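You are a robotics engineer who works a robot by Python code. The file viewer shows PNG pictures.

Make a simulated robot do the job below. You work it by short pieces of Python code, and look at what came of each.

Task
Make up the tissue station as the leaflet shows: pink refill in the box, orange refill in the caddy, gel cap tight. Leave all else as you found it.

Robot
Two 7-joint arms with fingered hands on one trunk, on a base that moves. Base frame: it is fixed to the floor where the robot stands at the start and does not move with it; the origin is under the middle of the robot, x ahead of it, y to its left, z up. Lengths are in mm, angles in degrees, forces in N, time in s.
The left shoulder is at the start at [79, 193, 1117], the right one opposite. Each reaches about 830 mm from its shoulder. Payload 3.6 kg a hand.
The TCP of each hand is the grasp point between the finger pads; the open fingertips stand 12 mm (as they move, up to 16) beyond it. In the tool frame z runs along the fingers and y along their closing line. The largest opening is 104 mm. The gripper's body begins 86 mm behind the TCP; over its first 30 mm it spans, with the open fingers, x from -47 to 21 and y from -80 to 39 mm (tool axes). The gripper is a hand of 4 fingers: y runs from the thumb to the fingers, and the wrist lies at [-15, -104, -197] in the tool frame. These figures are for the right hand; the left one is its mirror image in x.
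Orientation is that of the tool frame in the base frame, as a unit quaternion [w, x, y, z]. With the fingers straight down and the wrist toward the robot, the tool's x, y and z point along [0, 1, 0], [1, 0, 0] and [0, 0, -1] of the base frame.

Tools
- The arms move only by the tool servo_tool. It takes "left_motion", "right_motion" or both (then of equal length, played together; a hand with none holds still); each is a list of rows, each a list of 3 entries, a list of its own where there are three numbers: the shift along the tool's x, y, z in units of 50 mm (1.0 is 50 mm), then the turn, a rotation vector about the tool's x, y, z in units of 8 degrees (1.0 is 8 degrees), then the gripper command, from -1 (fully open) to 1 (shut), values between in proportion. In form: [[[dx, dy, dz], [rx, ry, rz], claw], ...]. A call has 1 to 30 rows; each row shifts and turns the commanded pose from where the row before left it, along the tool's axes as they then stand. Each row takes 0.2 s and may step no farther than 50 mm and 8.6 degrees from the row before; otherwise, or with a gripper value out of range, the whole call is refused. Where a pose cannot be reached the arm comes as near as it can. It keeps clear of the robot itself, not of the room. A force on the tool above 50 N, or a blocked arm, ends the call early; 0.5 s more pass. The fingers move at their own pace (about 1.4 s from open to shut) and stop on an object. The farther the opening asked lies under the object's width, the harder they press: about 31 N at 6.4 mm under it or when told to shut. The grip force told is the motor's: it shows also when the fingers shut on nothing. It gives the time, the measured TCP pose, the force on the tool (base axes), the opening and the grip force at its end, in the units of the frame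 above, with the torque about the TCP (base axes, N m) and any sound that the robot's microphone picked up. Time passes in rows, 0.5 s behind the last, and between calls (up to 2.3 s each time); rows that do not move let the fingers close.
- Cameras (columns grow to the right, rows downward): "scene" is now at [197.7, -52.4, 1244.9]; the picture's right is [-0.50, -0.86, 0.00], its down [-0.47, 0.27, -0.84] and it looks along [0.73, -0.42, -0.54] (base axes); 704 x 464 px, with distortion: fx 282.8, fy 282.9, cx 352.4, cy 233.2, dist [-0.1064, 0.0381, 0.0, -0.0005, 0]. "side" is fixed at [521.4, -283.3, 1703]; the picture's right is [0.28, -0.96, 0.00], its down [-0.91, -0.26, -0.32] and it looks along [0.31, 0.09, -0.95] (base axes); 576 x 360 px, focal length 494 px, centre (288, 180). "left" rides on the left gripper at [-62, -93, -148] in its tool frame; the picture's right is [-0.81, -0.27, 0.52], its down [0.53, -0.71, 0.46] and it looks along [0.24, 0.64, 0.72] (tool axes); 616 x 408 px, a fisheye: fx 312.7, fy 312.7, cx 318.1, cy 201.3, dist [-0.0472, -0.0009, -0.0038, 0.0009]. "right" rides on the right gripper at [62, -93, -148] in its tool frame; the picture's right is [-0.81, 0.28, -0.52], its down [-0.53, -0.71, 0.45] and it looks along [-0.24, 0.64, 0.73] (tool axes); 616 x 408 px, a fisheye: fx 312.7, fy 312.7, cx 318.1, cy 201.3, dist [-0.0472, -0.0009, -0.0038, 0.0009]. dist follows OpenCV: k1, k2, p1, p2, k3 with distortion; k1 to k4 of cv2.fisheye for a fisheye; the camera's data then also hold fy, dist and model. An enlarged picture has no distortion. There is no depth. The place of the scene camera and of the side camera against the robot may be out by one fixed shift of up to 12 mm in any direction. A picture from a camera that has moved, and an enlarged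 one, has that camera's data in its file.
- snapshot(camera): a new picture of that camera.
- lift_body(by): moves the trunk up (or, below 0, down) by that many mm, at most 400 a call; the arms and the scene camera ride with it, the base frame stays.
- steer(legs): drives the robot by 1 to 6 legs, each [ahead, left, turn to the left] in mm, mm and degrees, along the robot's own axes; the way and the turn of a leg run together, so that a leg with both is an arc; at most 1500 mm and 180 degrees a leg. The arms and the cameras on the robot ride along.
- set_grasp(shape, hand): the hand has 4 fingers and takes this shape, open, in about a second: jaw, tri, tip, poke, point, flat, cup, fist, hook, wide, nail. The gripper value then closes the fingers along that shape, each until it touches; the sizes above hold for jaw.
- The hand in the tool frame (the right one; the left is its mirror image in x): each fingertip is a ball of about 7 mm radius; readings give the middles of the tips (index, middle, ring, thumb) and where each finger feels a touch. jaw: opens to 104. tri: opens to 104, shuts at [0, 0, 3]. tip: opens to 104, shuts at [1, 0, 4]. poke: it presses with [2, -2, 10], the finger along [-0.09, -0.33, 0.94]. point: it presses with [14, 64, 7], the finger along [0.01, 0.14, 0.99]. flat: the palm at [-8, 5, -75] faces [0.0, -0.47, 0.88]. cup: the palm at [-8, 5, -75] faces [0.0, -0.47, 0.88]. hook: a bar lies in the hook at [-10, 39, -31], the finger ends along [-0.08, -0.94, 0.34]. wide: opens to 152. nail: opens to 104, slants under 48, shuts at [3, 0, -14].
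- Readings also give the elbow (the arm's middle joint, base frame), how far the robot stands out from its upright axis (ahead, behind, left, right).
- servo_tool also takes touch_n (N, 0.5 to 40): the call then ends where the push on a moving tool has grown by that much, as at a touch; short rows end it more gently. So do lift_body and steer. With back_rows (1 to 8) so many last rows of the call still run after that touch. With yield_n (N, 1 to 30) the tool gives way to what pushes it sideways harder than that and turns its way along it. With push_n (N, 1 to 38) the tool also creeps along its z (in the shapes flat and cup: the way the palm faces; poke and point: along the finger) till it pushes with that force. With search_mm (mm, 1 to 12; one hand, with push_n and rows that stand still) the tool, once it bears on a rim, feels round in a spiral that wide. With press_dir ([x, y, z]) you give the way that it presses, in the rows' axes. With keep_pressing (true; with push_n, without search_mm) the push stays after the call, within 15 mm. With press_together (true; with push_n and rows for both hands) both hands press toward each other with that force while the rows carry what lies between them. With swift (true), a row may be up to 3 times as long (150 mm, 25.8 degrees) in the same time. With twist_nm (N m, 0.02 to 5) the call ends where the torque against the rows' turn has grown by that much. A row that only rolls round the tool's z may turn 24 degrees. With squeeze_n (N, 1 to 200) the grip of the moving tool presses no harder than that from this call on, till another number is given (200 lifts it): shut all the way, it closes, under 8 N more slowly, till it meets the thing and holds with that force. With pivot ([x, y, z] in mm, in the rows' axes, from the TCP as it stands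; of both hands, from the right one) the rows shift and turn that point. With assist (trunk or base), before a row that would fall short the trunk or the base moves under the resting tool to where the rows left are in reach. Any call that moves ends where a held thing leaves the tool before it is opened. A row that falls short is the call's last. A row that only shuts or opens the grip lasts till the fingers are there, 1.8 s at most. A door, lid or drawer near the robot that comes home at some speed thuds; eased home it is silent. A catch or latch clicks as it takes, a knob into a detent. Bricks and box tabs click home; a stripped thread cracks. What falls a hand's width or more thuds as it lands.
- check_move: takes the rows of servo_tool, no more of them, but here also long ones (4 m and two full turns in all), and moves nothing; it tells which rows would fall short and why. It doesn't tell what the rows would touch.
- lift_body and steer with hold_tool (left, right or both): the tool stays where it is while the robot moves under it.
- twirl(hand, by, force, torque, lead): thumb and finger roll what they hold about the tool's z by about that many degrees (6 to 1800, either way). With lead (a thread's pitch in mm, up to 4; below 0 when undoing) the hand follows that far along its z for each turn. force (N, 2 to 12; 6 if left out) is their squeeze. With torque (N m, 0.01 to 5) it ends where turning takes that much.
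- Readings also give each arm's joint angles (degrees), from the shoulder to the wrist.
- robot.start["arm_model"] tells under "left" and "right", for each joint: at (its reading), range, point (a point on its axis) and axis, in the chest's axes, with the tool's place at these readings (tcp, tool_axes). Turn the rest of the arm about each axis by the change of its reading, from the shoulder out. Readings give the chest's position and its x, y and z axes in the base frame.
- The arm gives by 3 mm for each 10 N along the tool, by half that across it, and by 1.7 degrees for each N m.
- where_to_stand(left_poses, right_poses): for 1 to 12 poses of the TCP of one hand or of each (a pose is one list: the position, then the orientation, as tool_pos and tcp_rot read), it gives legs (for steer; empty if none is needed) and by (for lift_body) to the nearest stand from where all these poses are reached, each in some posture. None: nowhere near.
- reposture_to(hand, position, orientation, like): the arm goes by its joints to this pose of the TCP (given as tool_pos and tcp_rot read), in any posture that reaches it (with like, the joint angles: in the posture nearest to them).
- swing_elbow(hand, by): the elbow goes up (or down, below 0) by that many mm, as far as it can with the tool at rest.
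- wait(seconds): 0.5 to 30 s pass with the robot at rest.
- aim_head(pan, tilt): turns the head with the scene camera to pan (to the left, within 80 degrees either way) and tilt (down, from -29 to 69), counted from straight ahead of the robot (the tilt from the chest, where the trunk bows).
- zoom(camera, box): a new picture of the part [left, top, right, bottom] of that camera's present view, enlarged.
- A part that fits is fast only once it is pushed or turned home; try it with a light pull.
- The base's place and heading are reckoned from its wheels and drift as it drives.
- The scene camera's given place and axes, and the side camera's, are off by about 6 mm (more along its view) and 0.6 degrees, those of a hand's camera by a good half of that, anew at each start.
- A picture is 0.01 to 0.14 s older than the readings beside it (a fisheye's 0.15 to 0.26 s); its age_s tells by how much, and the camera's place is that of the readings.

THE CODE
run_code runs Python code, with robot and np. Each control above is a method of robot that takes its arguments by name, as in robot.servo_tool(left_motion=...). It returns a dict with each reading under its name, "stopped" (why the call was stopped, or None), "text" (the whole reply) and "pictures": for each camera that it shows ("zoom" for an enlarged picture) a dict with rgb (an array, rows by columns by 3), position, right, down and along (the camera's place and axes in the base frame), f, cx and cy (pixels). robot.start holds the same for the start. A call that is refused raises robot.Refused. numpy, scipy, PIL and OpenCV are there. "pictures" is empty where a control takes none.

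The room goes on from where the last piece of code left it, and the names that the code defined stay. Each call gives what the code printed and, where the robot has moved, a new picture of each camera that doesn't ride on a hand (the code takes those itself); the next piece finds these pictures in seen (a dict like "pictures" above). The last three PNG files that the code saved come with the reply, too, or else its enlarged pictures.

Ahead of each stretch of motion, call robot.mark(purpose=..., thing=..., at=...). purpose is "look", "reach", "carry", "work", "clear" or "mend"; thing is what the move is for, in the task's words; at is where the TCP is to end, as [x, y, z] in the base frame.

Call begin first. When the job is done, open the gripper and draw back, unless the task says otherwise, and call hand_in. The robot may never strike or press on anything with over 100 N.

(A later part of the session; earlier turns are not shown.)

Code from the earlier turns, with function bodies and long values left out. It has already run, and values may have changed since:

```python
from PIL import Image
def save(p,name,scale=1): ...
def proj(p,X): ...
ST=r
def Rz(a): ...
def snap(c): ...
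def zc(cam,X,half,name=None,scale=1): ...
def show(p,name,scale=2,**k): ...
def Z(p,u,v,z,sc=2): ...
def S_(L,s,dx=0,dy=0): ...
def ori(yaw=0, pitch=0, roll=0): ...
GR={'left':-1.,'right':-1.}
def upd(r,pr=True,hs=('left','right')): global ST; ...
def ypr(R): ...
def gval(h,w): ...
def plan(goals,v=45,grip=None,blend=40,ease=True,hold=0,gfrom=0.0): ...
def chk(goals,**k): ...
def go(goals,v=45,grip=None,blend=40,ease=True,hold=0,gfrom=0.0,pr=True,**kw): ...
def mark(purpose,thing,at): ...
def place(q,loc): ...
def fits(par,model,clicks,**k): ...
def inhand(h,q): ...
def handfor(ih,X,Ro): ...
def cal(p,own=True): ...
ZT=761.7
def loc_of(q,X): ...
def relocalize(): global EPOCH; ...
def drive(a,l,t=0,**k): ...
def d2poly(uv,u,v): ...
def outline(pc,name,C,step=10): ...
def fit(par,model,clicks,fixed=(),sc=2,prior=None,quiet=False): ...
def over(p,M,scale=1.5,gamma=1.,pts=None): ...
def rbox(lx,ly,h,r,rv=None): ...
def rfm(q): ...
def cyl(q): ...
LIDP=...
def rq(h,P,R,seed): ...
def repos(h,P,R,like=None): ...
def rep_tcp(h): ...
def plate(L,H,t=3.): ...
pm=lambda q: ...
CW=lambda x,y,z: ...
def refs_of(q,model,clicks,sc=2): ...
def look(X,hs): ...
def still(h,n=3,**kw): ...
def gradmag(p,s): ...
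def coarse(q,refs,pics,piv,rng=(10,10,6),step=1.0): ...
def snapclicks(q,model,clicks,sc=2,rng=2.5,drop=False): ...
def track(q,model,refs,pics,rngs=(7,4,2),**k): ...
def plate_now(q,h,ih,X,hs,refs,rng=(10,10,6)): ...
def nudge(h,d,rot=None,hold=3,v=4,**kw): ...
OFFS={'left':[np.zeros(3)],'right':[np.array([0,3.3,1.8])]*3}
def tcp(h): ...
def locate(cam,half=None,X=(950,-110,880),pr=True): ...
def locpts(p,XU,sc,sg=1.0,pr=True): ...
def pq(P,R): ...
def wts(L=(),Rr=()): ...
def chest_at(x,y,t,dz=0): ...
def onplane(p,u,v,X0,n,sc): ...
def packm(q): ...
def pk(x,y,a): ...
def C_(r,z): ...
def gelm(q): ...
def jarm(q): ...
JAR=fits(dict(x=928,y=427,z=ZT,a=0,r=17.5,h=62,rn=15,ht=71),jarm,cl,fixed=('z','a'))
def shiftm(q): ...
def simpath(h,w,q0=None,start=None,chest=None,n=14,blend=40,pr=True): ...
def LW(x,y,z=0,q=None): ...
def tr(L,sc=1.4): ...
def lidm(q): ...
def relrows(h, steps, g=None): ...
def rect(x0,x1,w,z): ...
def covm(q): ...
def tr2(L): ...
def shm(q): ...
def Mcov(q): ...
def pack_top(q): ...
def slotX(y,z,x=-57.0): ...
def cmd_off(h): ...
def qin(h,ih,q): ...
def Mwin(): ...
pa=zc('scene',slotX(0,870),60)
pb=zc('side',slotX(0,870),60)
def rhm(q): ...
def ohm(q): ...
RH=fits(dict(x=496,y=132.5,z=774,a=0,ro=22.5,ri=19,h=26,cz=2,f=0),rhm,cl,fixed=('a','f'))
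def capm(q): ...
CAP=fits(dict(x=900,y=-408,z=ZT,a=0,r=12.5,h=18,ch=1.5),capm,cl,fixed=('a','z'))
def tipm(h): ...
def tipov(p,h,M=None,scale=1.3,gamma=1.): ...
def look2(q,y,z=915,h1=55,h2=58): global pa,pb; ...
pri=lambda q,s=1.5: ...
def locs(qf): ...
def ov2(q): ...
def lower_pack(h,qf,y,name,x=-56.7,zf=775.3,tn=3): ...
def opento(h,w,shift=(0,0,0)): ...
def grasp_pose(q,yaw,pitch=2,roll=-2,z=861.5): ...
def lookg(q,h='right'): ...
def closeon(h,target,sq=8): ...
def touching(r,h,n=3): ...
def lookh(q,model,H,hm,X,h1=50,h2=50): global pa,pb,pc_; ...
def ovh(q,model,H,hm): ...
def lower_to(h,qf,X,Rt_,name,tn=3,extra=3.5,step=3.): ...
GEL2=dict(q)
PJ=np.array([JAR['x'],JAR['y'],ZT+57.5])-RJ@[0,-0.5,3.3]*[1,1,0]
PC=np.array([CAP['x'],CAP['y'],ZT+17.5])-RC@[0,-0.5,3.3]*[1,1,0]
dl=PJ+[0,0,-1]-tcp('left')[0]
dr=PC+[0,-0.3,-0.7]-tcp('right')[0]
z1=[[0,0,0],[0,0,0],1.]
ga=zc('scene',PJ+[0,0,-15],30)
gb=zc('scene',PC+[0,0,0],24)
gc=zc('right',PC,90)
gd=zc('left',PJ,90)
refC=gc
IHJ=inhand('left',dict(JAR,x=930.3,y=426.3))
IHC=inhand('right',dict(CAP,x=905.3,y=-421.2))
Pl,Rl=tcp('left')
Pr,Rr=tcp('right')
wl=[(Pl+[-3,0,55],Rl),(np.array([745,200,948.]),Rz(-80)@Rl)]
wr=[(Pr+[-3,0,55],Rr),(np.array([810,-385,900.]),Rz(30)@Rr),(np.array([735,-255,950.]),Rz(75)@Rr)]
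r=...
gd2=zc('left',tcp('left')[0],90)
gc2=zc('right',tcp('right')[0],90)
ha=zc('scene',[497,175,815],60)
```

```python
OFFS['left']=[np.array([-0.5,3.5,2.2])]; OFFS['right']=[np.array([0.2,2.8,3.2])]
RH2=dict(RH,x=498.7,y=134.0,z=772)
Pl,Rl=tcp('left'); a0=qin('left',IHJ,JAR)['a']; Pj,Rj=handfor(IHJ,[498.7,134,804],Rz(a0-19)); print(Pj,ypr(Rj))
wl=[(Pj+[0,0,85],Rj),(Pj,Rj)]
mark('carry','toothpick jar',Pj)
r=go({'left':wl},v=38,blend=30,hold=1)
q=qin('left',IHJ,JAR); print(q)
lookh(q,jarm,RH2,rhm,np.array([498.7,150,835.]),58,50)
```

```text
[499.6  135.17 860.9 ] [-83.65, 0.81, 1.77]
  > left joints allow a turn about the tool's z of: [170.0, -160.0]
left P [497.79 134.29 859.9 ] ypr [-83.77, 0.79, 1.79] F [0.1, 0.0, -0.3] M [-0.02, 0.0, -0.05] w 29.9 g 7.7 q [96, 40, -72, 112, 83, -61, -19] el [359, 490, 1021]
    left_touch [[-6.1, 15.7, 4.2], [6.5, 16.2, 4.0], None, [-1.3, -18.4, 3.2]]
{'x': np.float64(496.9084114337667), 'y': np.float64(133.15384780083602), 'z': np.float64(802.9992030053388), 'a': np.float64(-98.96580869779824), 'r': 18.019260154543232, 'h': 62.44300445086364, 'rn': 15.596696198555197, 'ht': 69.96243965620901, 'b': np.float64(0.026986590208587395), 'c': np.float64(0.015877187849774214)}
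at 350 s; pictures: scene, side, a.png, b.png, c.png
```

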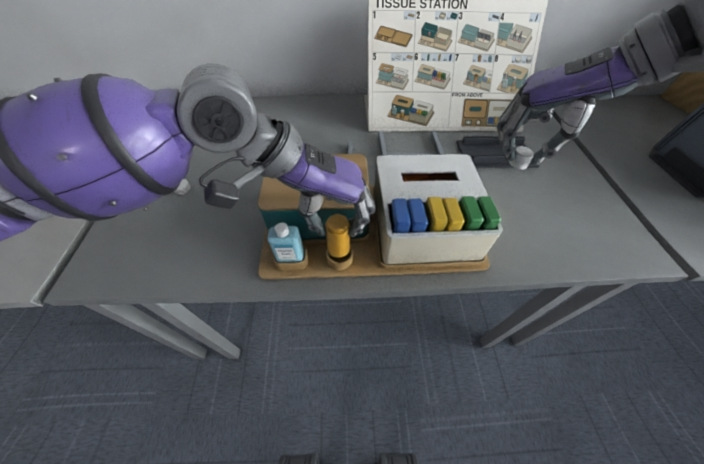

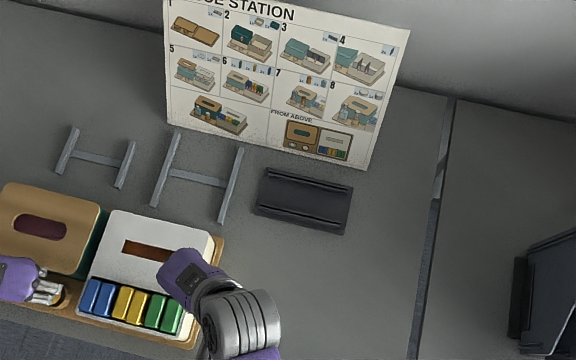

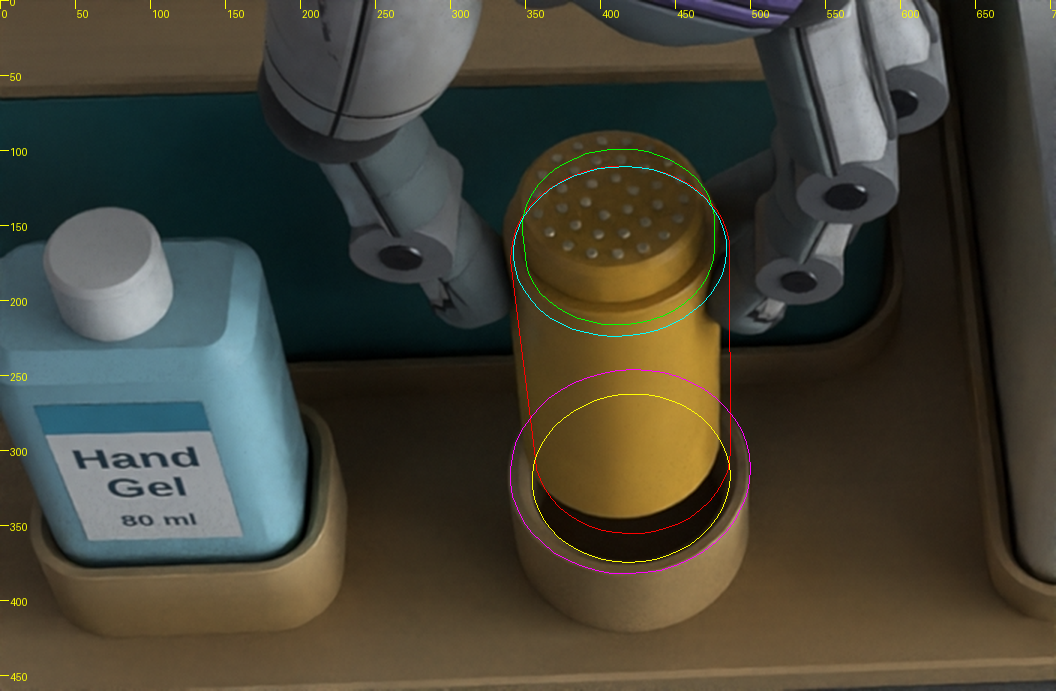

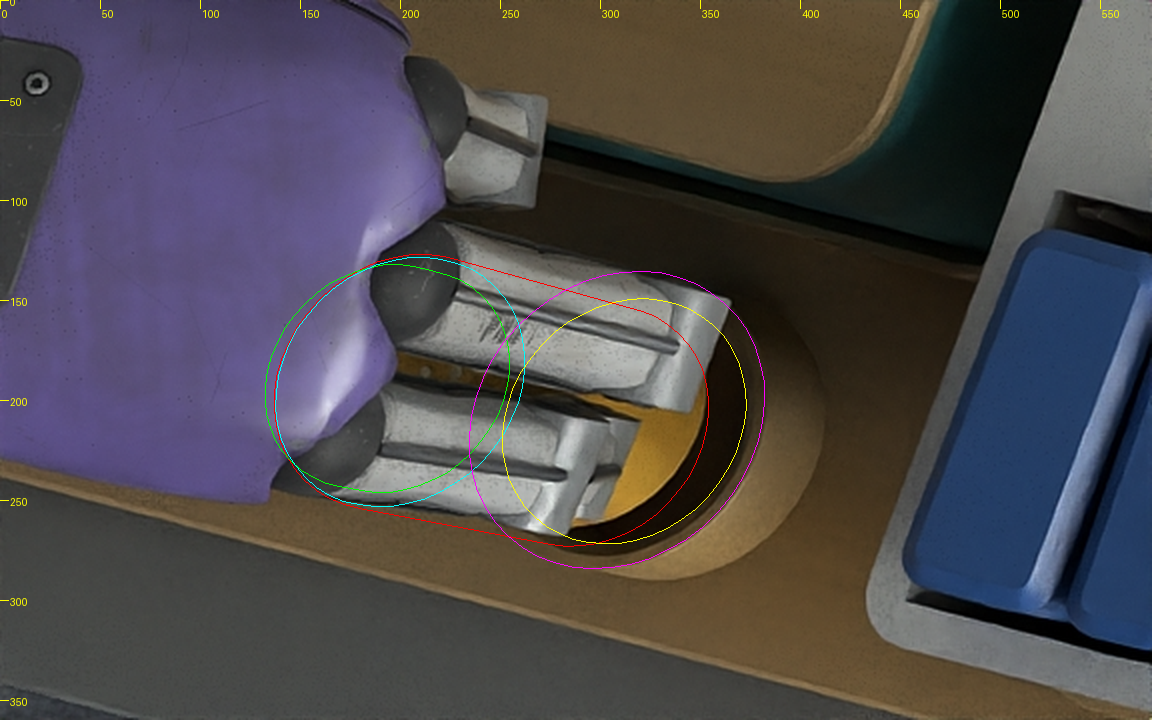

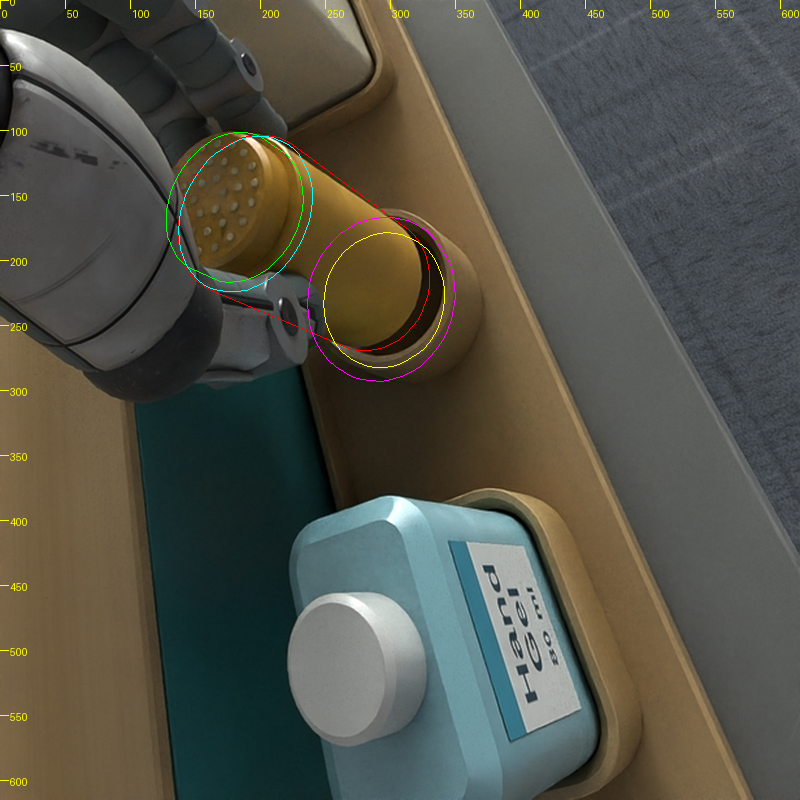

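```python
clj=[(pa,'Hb',S_([(514,345),(521,415),(550,480),(620,518),(690,493),(717,440),(719,360),(507,230)],1.5)),
     (pa,'Hn',S_([(560,146),(615,130),(670,146),(525,180),(620,301),(570,287)],1.5)),
     (pb,'Hb',S_([(600,521),(650,499),(685,460),(700,420)],2))]
qf=fits(q,jarm,clj,fixed=('a','r','h','rn','ht'),prior=dict(b=(0,2),c=(0,2),z=(q['z'],1.5)))
clh=[(pa,'out',S_([(511,470),(550,545),(620,573),(700,548),(749,470),(735,420)],1.5)),
     (pa,'Ho',S_([(560,609),(630,631),(700,607)],1.5)),
     (pa,'inn',S_([(570,546),(630,561),(700,529),(729,475)],1.5)),
     (pb,'Ho',S_([(826,430),(795,515),(730,566),(665,580)],2)),
     (pb,'inn',S_([(620,542),(690,509),(735,450),(742,370)],2))]
RH3=fits(dict(RH2),rhm,clh,fixed=('a','f','ro','ri','h','cz'))
ovh(qf,jarm,RH3,rhm)
```

```text
x=499.81(0.3) y=135.23(0.1) z=802.52(0.4) b=0.80(0.2) c=-1.80(0.3) | res rms 1.91 max 6.0
x=498.95(0.1) y=134.14(0.1) z=771.62(0.2) | res rms 1.59 max 4.9
at 350 s; pictures: a.png, b.png, c.png
```

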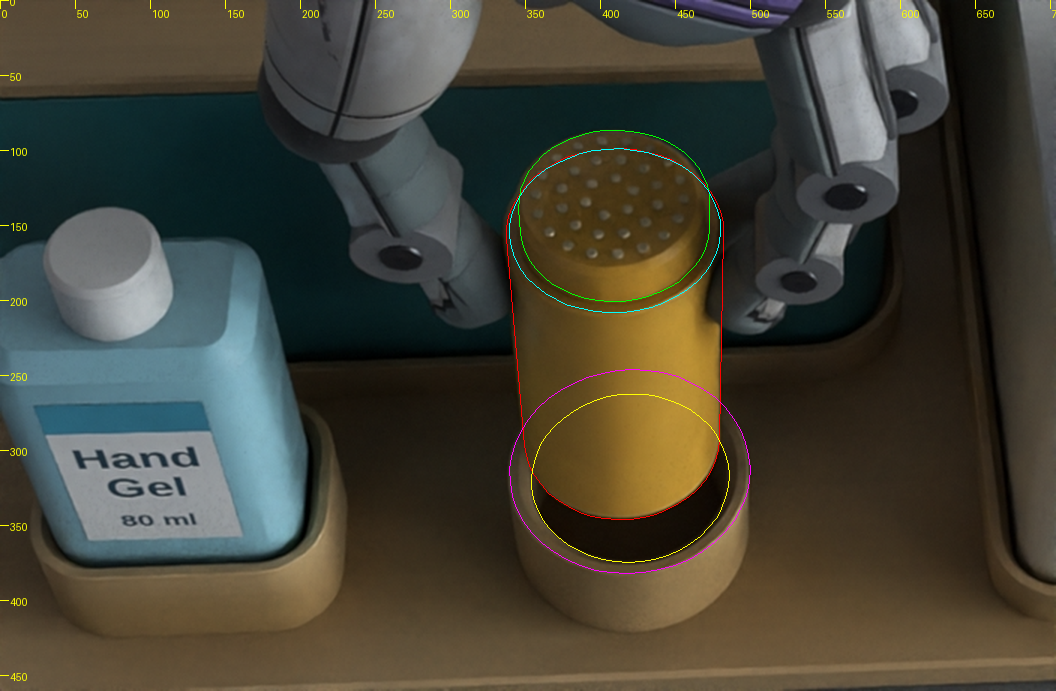

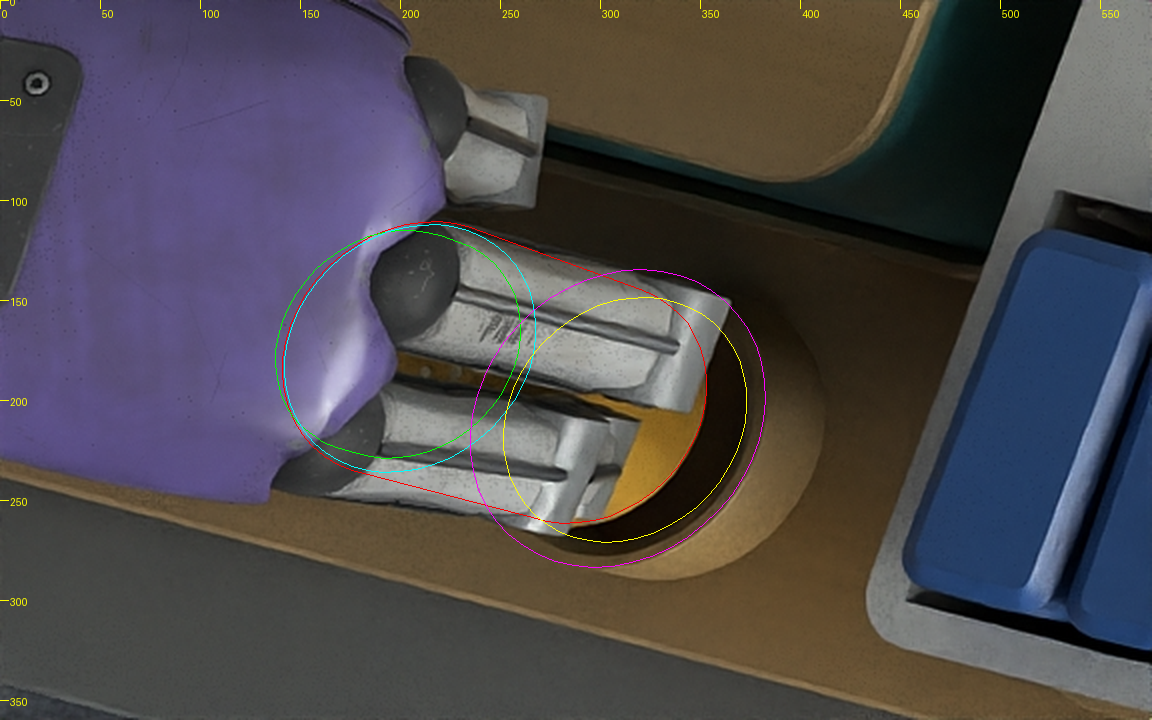

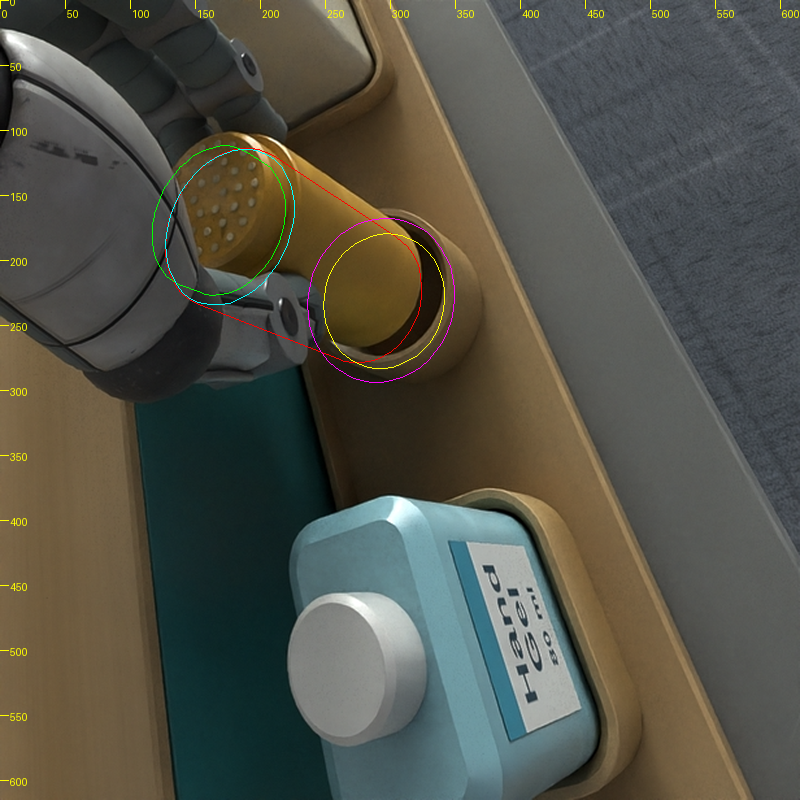

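```python
qf=fits(dict(qf,c=-0.7),jarm,clj,fixed=('a','h','ht','c'),prior=dict(b=(0,2),z=(q['z'],1.5)))
IHJ,q=lower_to('left',qf,[498.95,134.1,772],Rz(qf['a']),'toothpick jar',tn=4)
lookh(q,jarm,RH3,rhm,np.array([498.7,150,825.]),58,50)
```

```text
x=499.99(0.3) y=134.99(0.2) z=803.78(0.4) r=18.29(0.1) rn=15.20(0.1) b=0.79(0.2) | res rms 1.82 max 4.8
[-1.6  -0.01 -0.02] [-0.89 -0.57 -0.  ]
STOPPED: stopped in row 15 (left hand): the force on the tool changed by as much as was asked; the commanded pose now lies on the row's line, as far along as the tool got
  > left joints allow a turn about the tool's z of: [170.0, -100.0]
  > stopped in row 15 (left hand): the force on the tool changed by as much as was asked; the commanded pose now lies on the row's line, as far along as the tool got
left P [497.9  135.19 828.5 ] ypr [-83.8, 1.96, 2.19] F [-1.1, -0.7, 1.6] M [0.01, 0.05, 0.01] w 28.7 g 7.6 q [92, 41, -73, 111, 80, -58, -21] el [350, 493, 1005]
    left_touch [[-6.4, 14.6, 3.5], [6.3, 16.0, 4.4], None, [0.0, -17.2, 2.9]]
{'x': 500.6, 'y': 134.79, 'z': 772.4, 'a': -98.98, 'b': -0.23, 'c': -0.01}
at 354 s; pictures: scene, side, a.png, b.png, c.png
```

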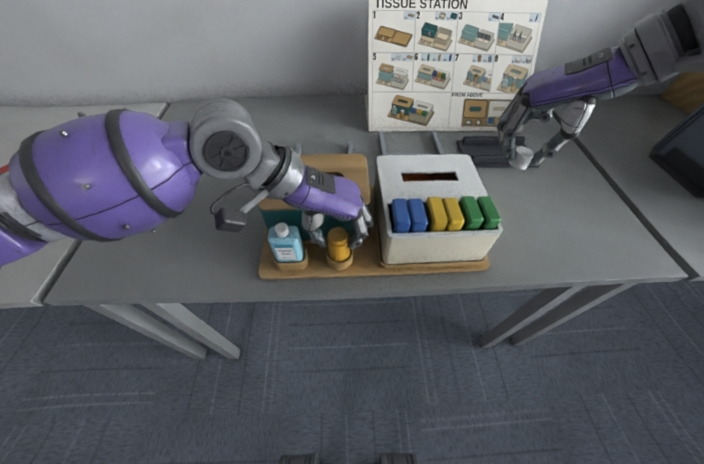

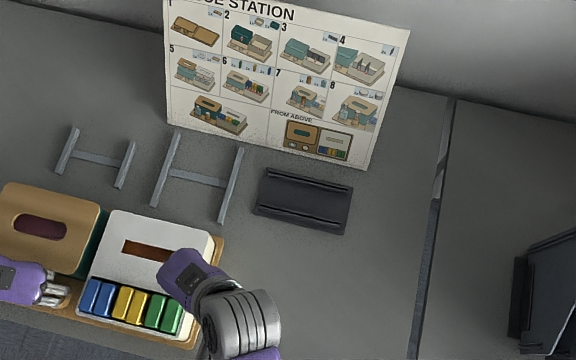

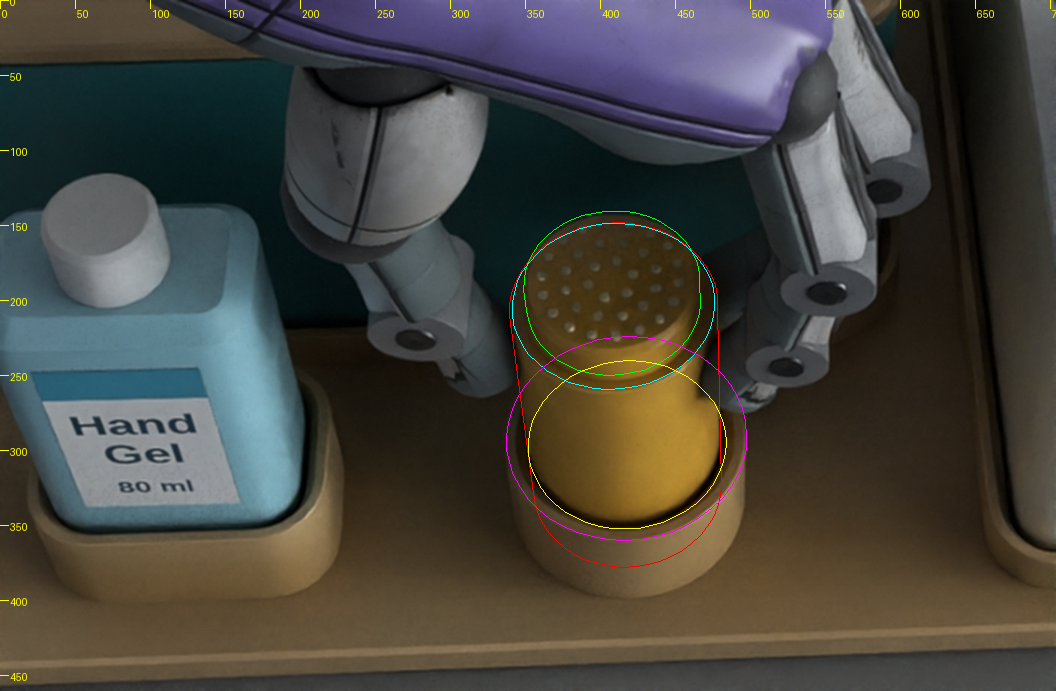

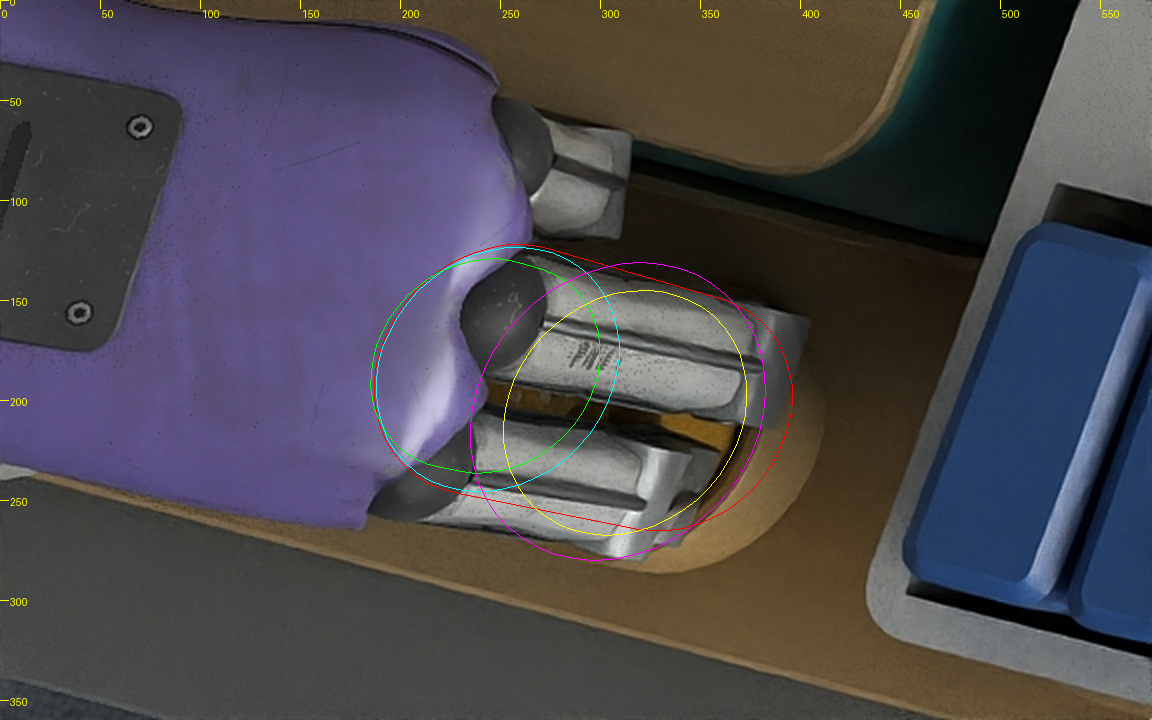

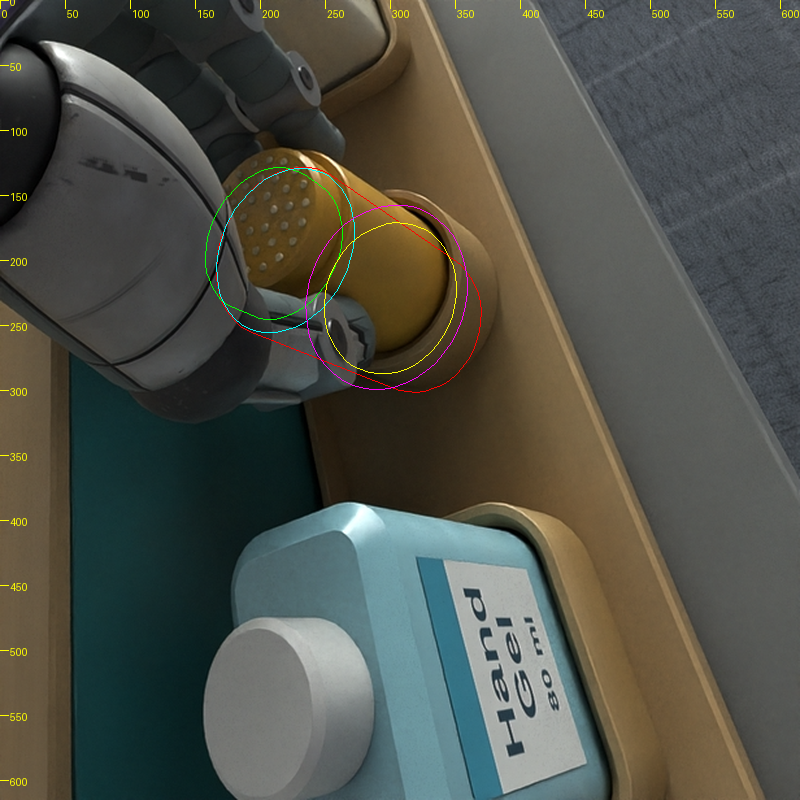

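```python
JAR2=dict(q)
def lidm(q): return place(q,dict(H=np.vstack([C_(q['r'],0),C_(q['r'],q['h']-q['ch']),C_(q['r']-q['ch'],q['h'])]),top=C_(q['r']-q['ch'],q['h'])))
la=zc('scene',[684.7,490.9,768],20); save(over(la,lidm(dict(LIDP,ch=1.4)),1.3),'a.png')
a0=qin('right',IHC,CAP); print(a0)
Pc,Rc=handfor(IHC,[495.4,217.8,873],Rz(a0['a']+100)); print(Pc,ypr(Rc))
wr=[(np.array([505,130,945.]),Rz(-25)@Rc),(Pc+[0,0,25],Rc),(Pc,Rc)]
o=simpath('right',wr,n=6,blend=25)
Ps=Pc+[0,0,-14]
o2=simpath('right',[(Ps,Rz(-k)@Rc) for k in (50,100,150,200)],q0=o[-1][0],start=(Ps,Rc),n=10,blend=0.01)
```

```text
{'x': np.float64(565.0863385010604), 'y': np.float64(-133.67995810681612), 'z': np.float64(930.300123637835), 'a': np.float64(75.02023316273748), 'r': 13.40558199379489, 'h': 22.042793291979468, 'ch': 1.3615951982212788, 'b': np.float64(-0.11672420750739286), 'c': np.float64(-0.10862788216585029)}
[494.77 217.21 892.5 ] [164.97, -0.06, -0.25]
[ 565 -133  950] True q [116, 68, -78, 98, 111, -66, -38] el [271, -353, 1114] wr [533, -234, 1147]
[551 -72 949] True q [116, 60, -78, 98, 114, -71, -47] el [308, -331, 1110] wr [550, -178, 1146]
[537 -11 948] True q [116, 50, -78, 96, 117, -76, -56] el [348, -296, 1106] wr [568, -112, 1145]
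[523  50 946] True q [116, 38, -78, 92, 119, -82, -64] el [388, -247, 1104] wr [583, -37, 1144]
[509 111 945] True q [117, 25, -79, 85, 121, -88, -74] el [420, -183, 1103] wr [592, 46, 1143]
[500 171 932] True q [117, 11, -81, 73, 120, -95, -86] el [437, -104, 1100] wr [599, 135, 1129]
[495 217 892] True q [114, -2, -84, 59, 117, -99, -100] el [435, -34, 1086] wr [599, 204, 1090]
[495 217 878] True q [113, -2, -85, 59, 116, -98, -101] el [434, -34, 1079] wr [599, 204, 1076]
[495 217 878] True q [112, 6, -84, 70, 116, -86, -82] el [436, -77, 1073] wr [588, 169, 1076]
[495 217 878] True q [111, 13, -84, 82, 112, -72, -61] el [433, -117, 1072] wr [566, 140, 1076]
[495 217 878] True q [113, 19, -88, 93, 103, -59, -37] el [428, -149, 1079] wr [535, 120, 1076]
[495 217 878] True q [116, 22, -93, 103, 88, -50, -5] el [425, -167, 1095] wr [500, 112, 1076]
[495 217 878] True q [118, 23, -95, 110, 67, -52, 30] el [425, -169, 1103] wr [463, 117, 1076]
[495 217 878] True q [117, 20, -95, 115, 53, -64, 58] el [428, -155, 1098] wr [431, 134, 1076]
[495 217 878] True q [116, 15, -94, 116, 47, -80, 80] el [434, -127, 1092] wr [406, 160, 1076]
[495 217 878] True q [115, 8, -93, 113, 46, -95, 98] el [437, -92, 1086] wr [392, 194, 1076]
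[495 217 878] True q [113, 2, -91, 106, 48, -108, 114] el [436, -55, 1077] wr [390, 231, 1076]
[495 217 878] True q [116, -4, -94, 97, 58, -114, 132] el [433, -22, 1091] wr [401, 266, 1076]
at 354 s; pictures: a.png
```

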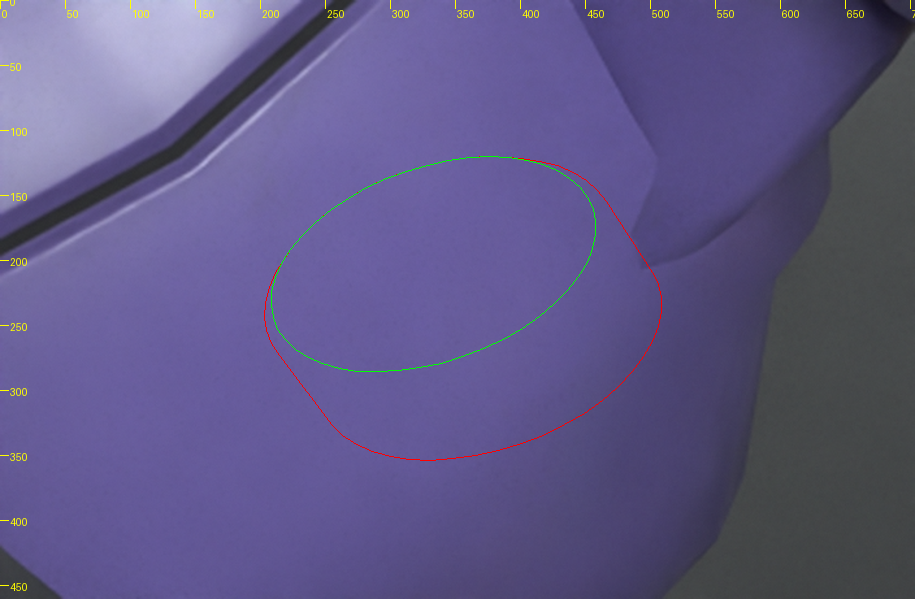

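```python
P,R=tcp('left'); mark('clear','toothpick jar',P+[0,0,70]); r=opento('left',48)
RLd=ori(12,0,0); PLd=np.array([LIDP['x'],LIDP['y'],ZT+13])-RLd@[0,1.0,3.3]*[1,1,0]
wl=[(P+[0,0,85],R),(np.array([560,330,915.]),ori(-45,1,1)),(PLd+[-8,-8,85],RLd),(PLd+[0,0,24],RLd)]
simpath('left',wl,n=6,blend=25)
if r['left_width']>42:
    pl=plan({'left':wl},v=45,blend=25,grip={'left':gval('left',56)},gfrom=0.3); ll=pl['left_motion']
    pr_=plan({'right':wr},v=42,blend=25)['right_motion']; k=5
    rr_=[[[0,0,0],[0,0,0],1.]]*k+pr_; m=max(len(rr_),len(ll))+1; g=gval('left',56); print(len(ll),len(rr_))
    rr_+=[[[0,0,0],[0,0,0],1.]]*(m-len(rr_)); ll+=[[[0,0,0],[0,0,0],g]]*(m-len(ll))
    mark('carry','gel cap',Pc)
    r=robot.servo_tool(left_motion=ll[:30],right_motion=rr_[:30]); GR['left']=g; upd(r)
q=qin('right',IHC,CAP); print(q)
pa=zc('scene',[495,218,872],26); pc_=zc('right',[495,218,875],85); la=zc('left',[684.7,490.9,775],90)
def ovc(q,G,gam=0.9):
    M=dict(capm(q)); M.update({k+'2':v for k,v in gelm(G).items() if k in('Hn','top')})
    save(over(pa,M,1.5,gamma=gam),'a.png'); save(over(pc_,M,1.4,gamma=gam),'b.png')
ovc(q,GEL2); save(tipov(la,'left',lidm(dict(LIDP,ch=1.4)),1.3),'c.png')
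```

```text
w 47.7 None
[498 135 828] True q [92, 42, -73, 111, 81, -58, -22] el [349, 497, 1007] wr [493, 246, 1022]
[507 164 914] True q [100, 46, -67, 116, 87, -65, -14] el [348, 518, 1049] wr [492, 274, 1108]
[539 265 914] True q [98, 61, -64, 116, 85, -61, -7] el [292, 569, 1064] wr [490, 363, 1109]
[574 349 908] True q [97, 68, -63, 111, 80, -59, 3] el [260, 588, 1074] wr [497, 425, 1104]
[615 403 889] True q [96, 67, -64, 103, 69, -58, 19] el [264, 586, 1069] wr [518, 448, 1085]
[656 457 869] True q [96, 62, -65, 93, 58, -60, 35] el [282, 574, 1060] wr [551, 467, 1066]
[684 491 799] True q [91, 56, -67, 79, 51, -54, 41] el [300, 554, 1033] wr [578, 484, 996]
18 22
  > left joints allow a turn about the tool's z of: [70.0, -90.0]
  > right joints allow a turn about the tool's z of: [250.0, -80.0]
left P [684.13 490.27 800.6 ] ypr [12.02, 0.12, 0.39] F [0.0, 0.1, -0.9] M [0.01, -0.02, 0.0] w 54.1 g 0.1 q [91, 55, -67, 78, 50, -54, 41] el [303, 551, 1032]
right P [496.6 217.2 892. ] ypr [165.14, -0.03, -0.41] F [-0.4, 0.1, -0.2] M [-0.01, 0.0, -0.03] w 19.0 g 7.9 q [114, -2, -84, 60, 116, -100, -101] el [437, -39, 1085]
    right_touch [[6.7, 10.4, 4.1], [-6.5, 10.0, 3.7], None, [-0.1, -15.5, 3.4]]
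{'x': np.float64(497.2269231082265), 'y': np.float64(217.84492809416062), 'z': np.float64(872.5019218170554), 'a': np.float64(175.18516048887594), 'r': 13.40558199379489, 'h': 22.042793291979468, 'ch': 1.3615951982212788, 'b': np.float64(-0.002421484288003773), 'c': np.float64(-0.16611698871088007)}
at 360 s; pictures: scene, side, a.png, b.png, c.png
```

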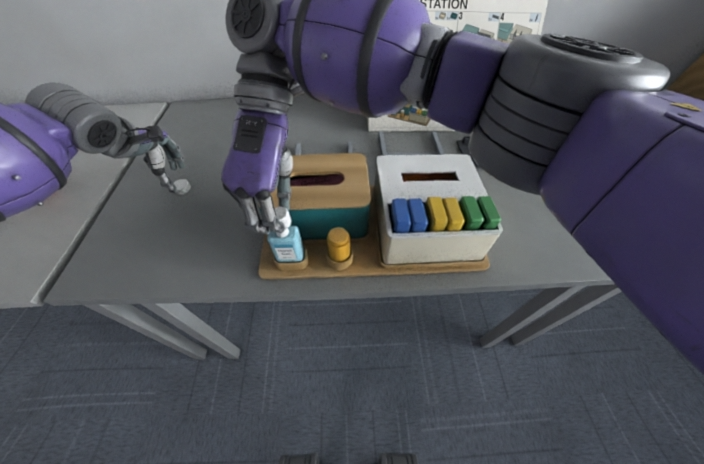

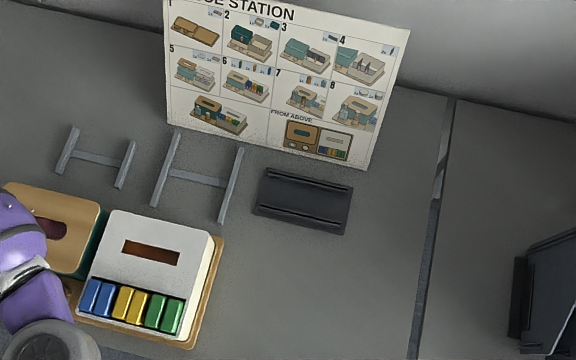

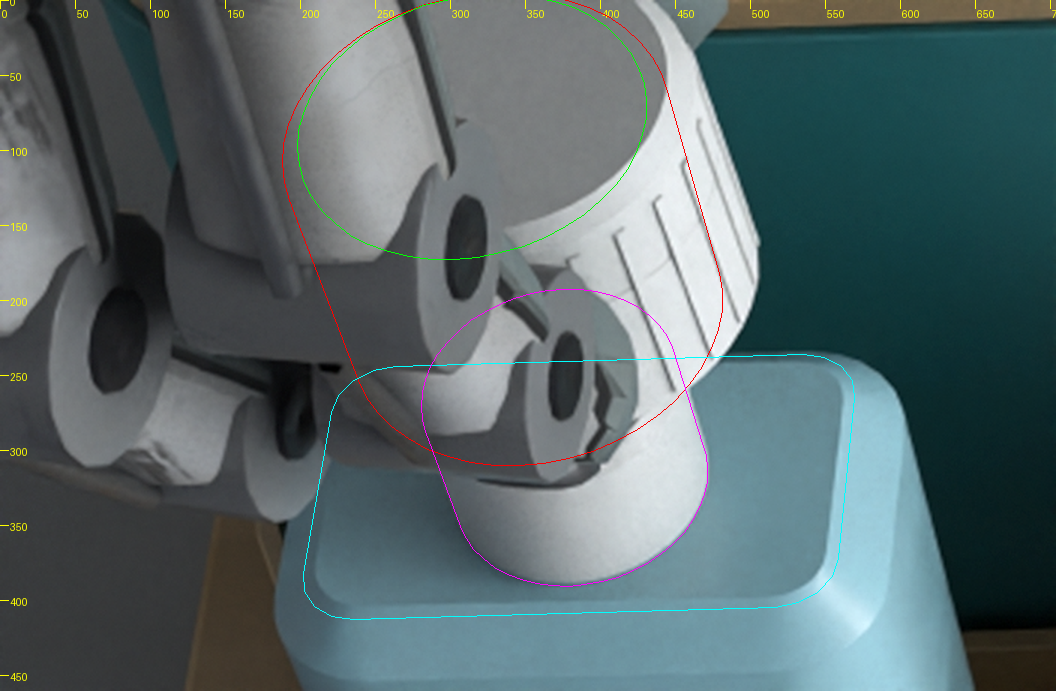

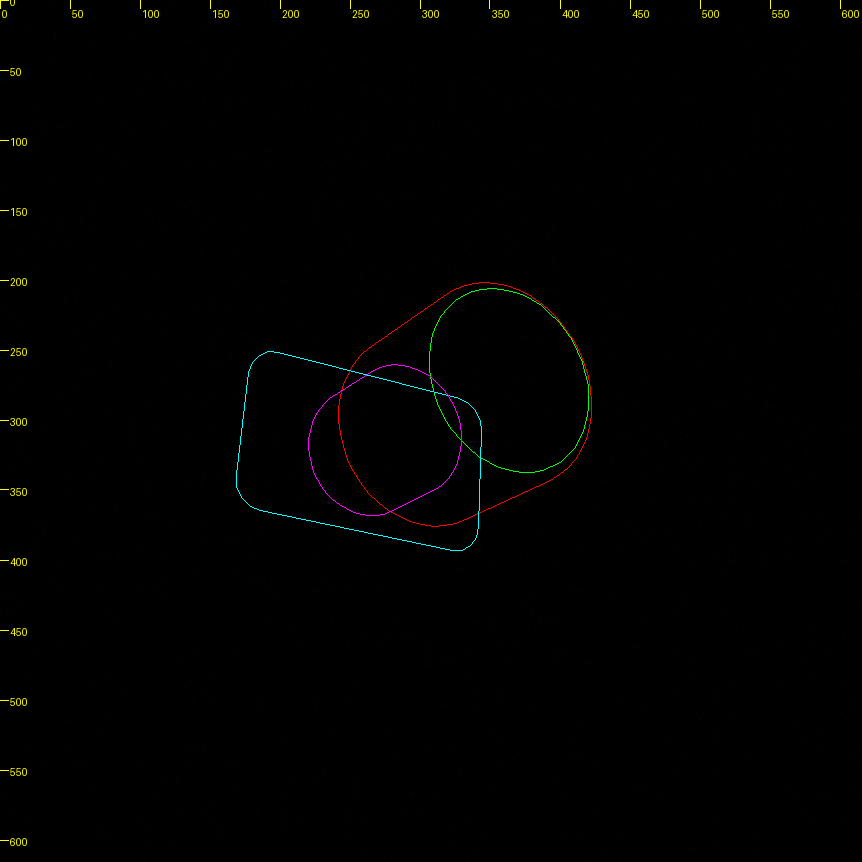

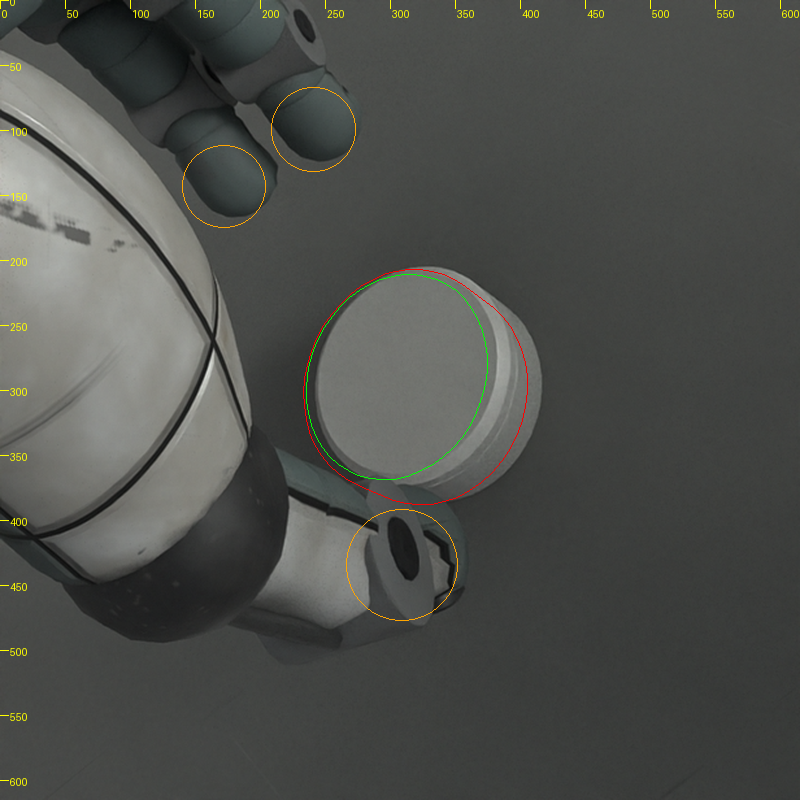

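```python
pa=zc('scene',[498,216,878],32)
show(pa,'a.png',1.6,gamma=1.3)
save(snap('right'),'b.png')
```

```text
at 360 s; pictures: a.png, b.png
```

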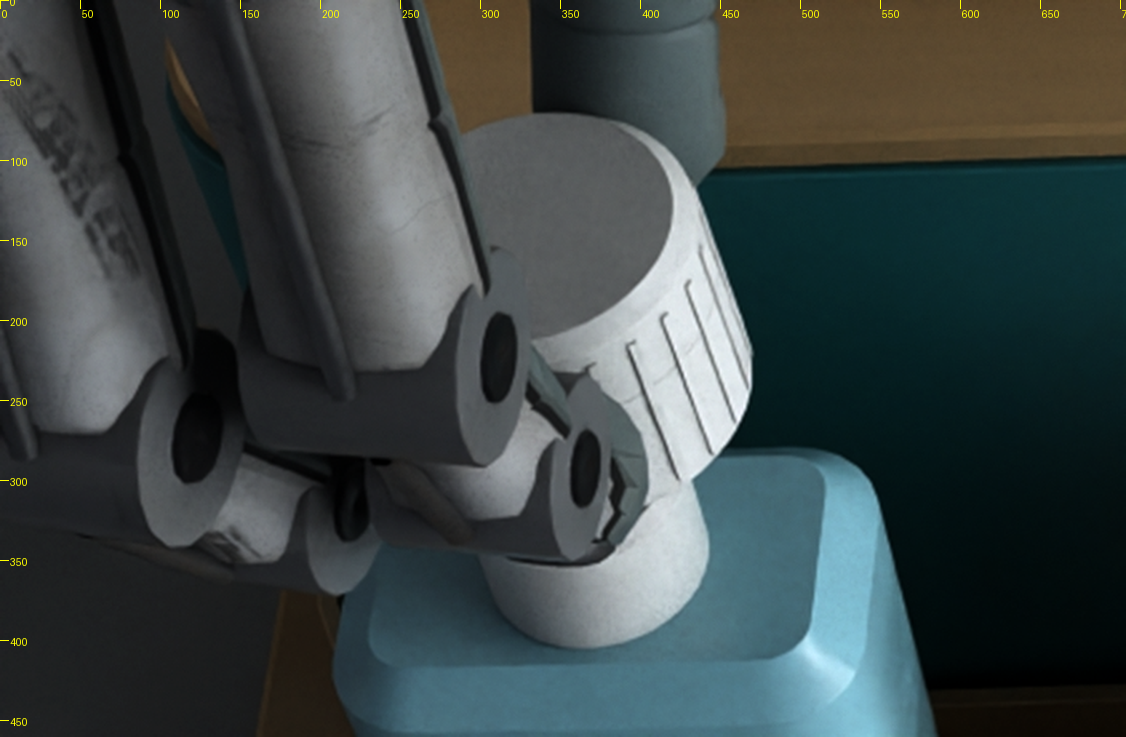

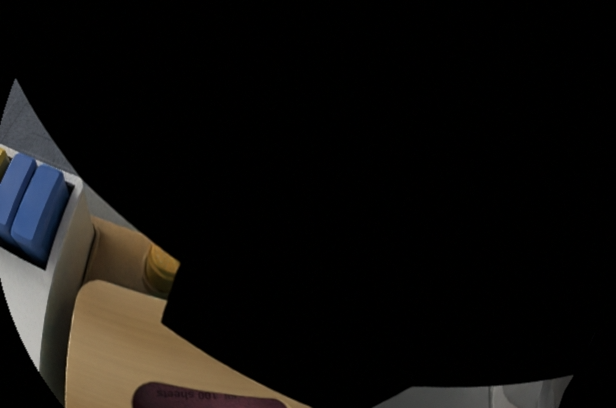

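```python
clc=[(pa,'top',S_([(480,127),(550,114),(615,123),(660,160),(672,210),(655,260),(610,308),(550,334)],1.6)),
     (pa,'H',S_([(685,170),(712,232),(738,305),(752,365),(742,418),(712,461),(670,492)],1.6))]
qc=fits(q,capm,clc,fixed=('a','r','h','ch','z'),prior=dict(b=(0,1),c=(0,1)))
qc2=fits(q,capm,clc,fixed=('a','r','h','ch'),prior=dict(b=(0,1),c=(0,1)))
qc3=fits(q,capm,clc,fixed=('a','r','h','ch','z','b','c'))
cln=[(pa,'Hn',S_([(487,575),(510,622),(580,648),(650,632),(700,585),(707,530),(697,492)],1.6)),
     (pa,'top',S_([(450,665),(600,662),(740,659),(817,580),(822,510),(740,456),(371,615)],1.6))]
GEL3=fits(dict(GEL2,ch=4.3,b=0,c=0),gelm,cln,fixed=('z','L','t','h','cz','rc','ht','b','c'))
M=dict(capm(qc)); M.update({k+'2':v for k,v in gelm(GEL3).items() if k in('Hn','top')}); save(over(pa,M,1.6,gamma=1.2),'a.png')
```

```text
x=500.28(0.1) y=215.15(0.1) b=1.45(0.3) c=3.10(0.2) | res rms 1.06 max 2.2
x=500.85(1.0) y=215.33(0.3) z=871.85(1.2) b=1.50(0.3) c=3.13(0.2) | res rms 1.06 max 2.2
x=499.90(0.1) y=215.83(0.1) | res rms 3.24 max 6.5
x=495.62(0.1) y=217.89(0.0) a=91.21(0.3) ch=3.76(0.0) rn=9.48(0.0) | res rms 0.33 max 0.6
at 360 s; pictures: a.png
```

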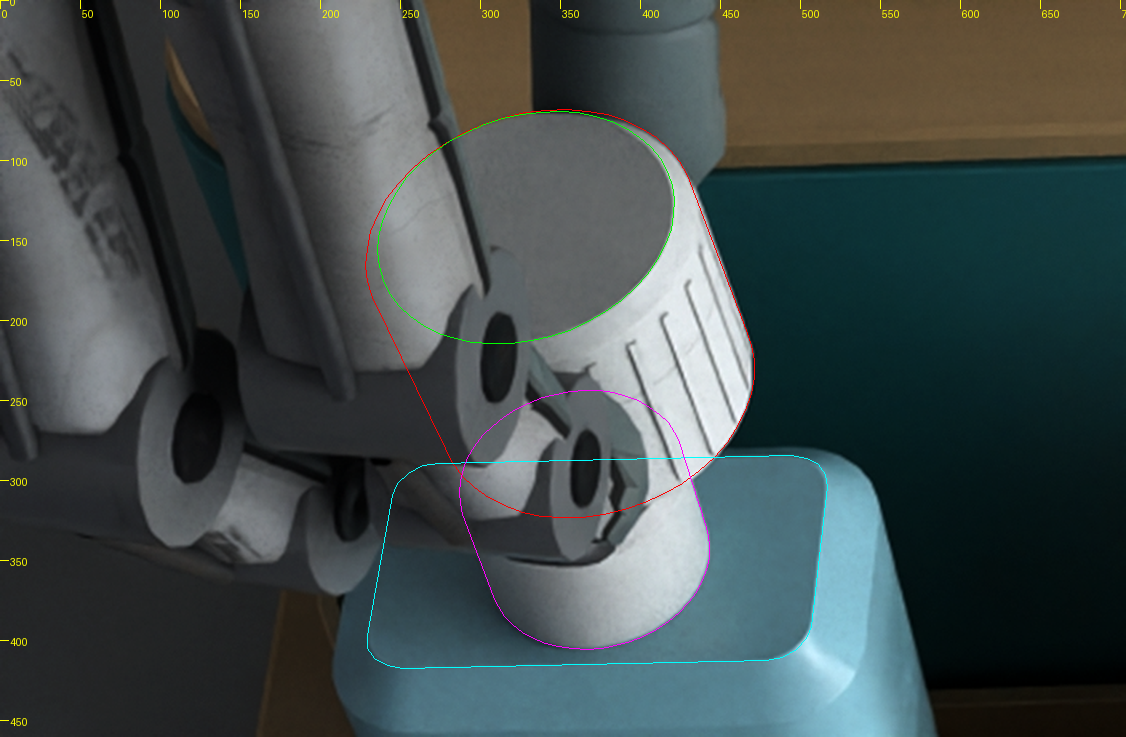

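```python
pc=cal(pa)
for (u0,v0),(u1,v1) in [((632,345),(678,478)),((665,315),(712,455)),((688,283),(736,423)),((701,248),(748,388))]:
    X=Z(pa,u1,v1,874,1.6); a_=proj(pc,X)*1.6; b_=proj(pc,X+[0,0,17])*1.6; print('vertical slope',(a_[0]-b_[0])/(a_[1]-b_[1]),'rib',(u1-u0)/(v1-v0), a_-b_)
im=gc2['rgb']; print(im.shape)
crop=lambda p,b,s,g=1.0: np.array(Image.fromarray((255*(p['rgb'][b[1]:b[3],b[0]:b[2]]/255.)**g).astype(np.uint8)).resize(((b[2]-b[0])*s,(b[3]-b[1])*s),Image.BICUBIC))
save(crop(gc2,(180,200,420,440),4,1.2),'a.png'); save(crop(refC,(180,200,420,440),4,0.7),'b.png')
```

```text
vertical slope 0.3111066526920371 rib 0.3458646616541353 [ 39.66 127.48]
vertical slope 0.2998158321332592 rib 0.3357142857142857 [ 38.32 127.82]
vertical slope 0.290679641437181 rib 0.34285714285714286 [ 37.29 128.3 ]
vertical slope 0.2847061582908412 rib 0.3357142857142857 [ 36.67 128.8 ]
(616, 616, 3)
at 360 s; pictures: a.png, b.png
```

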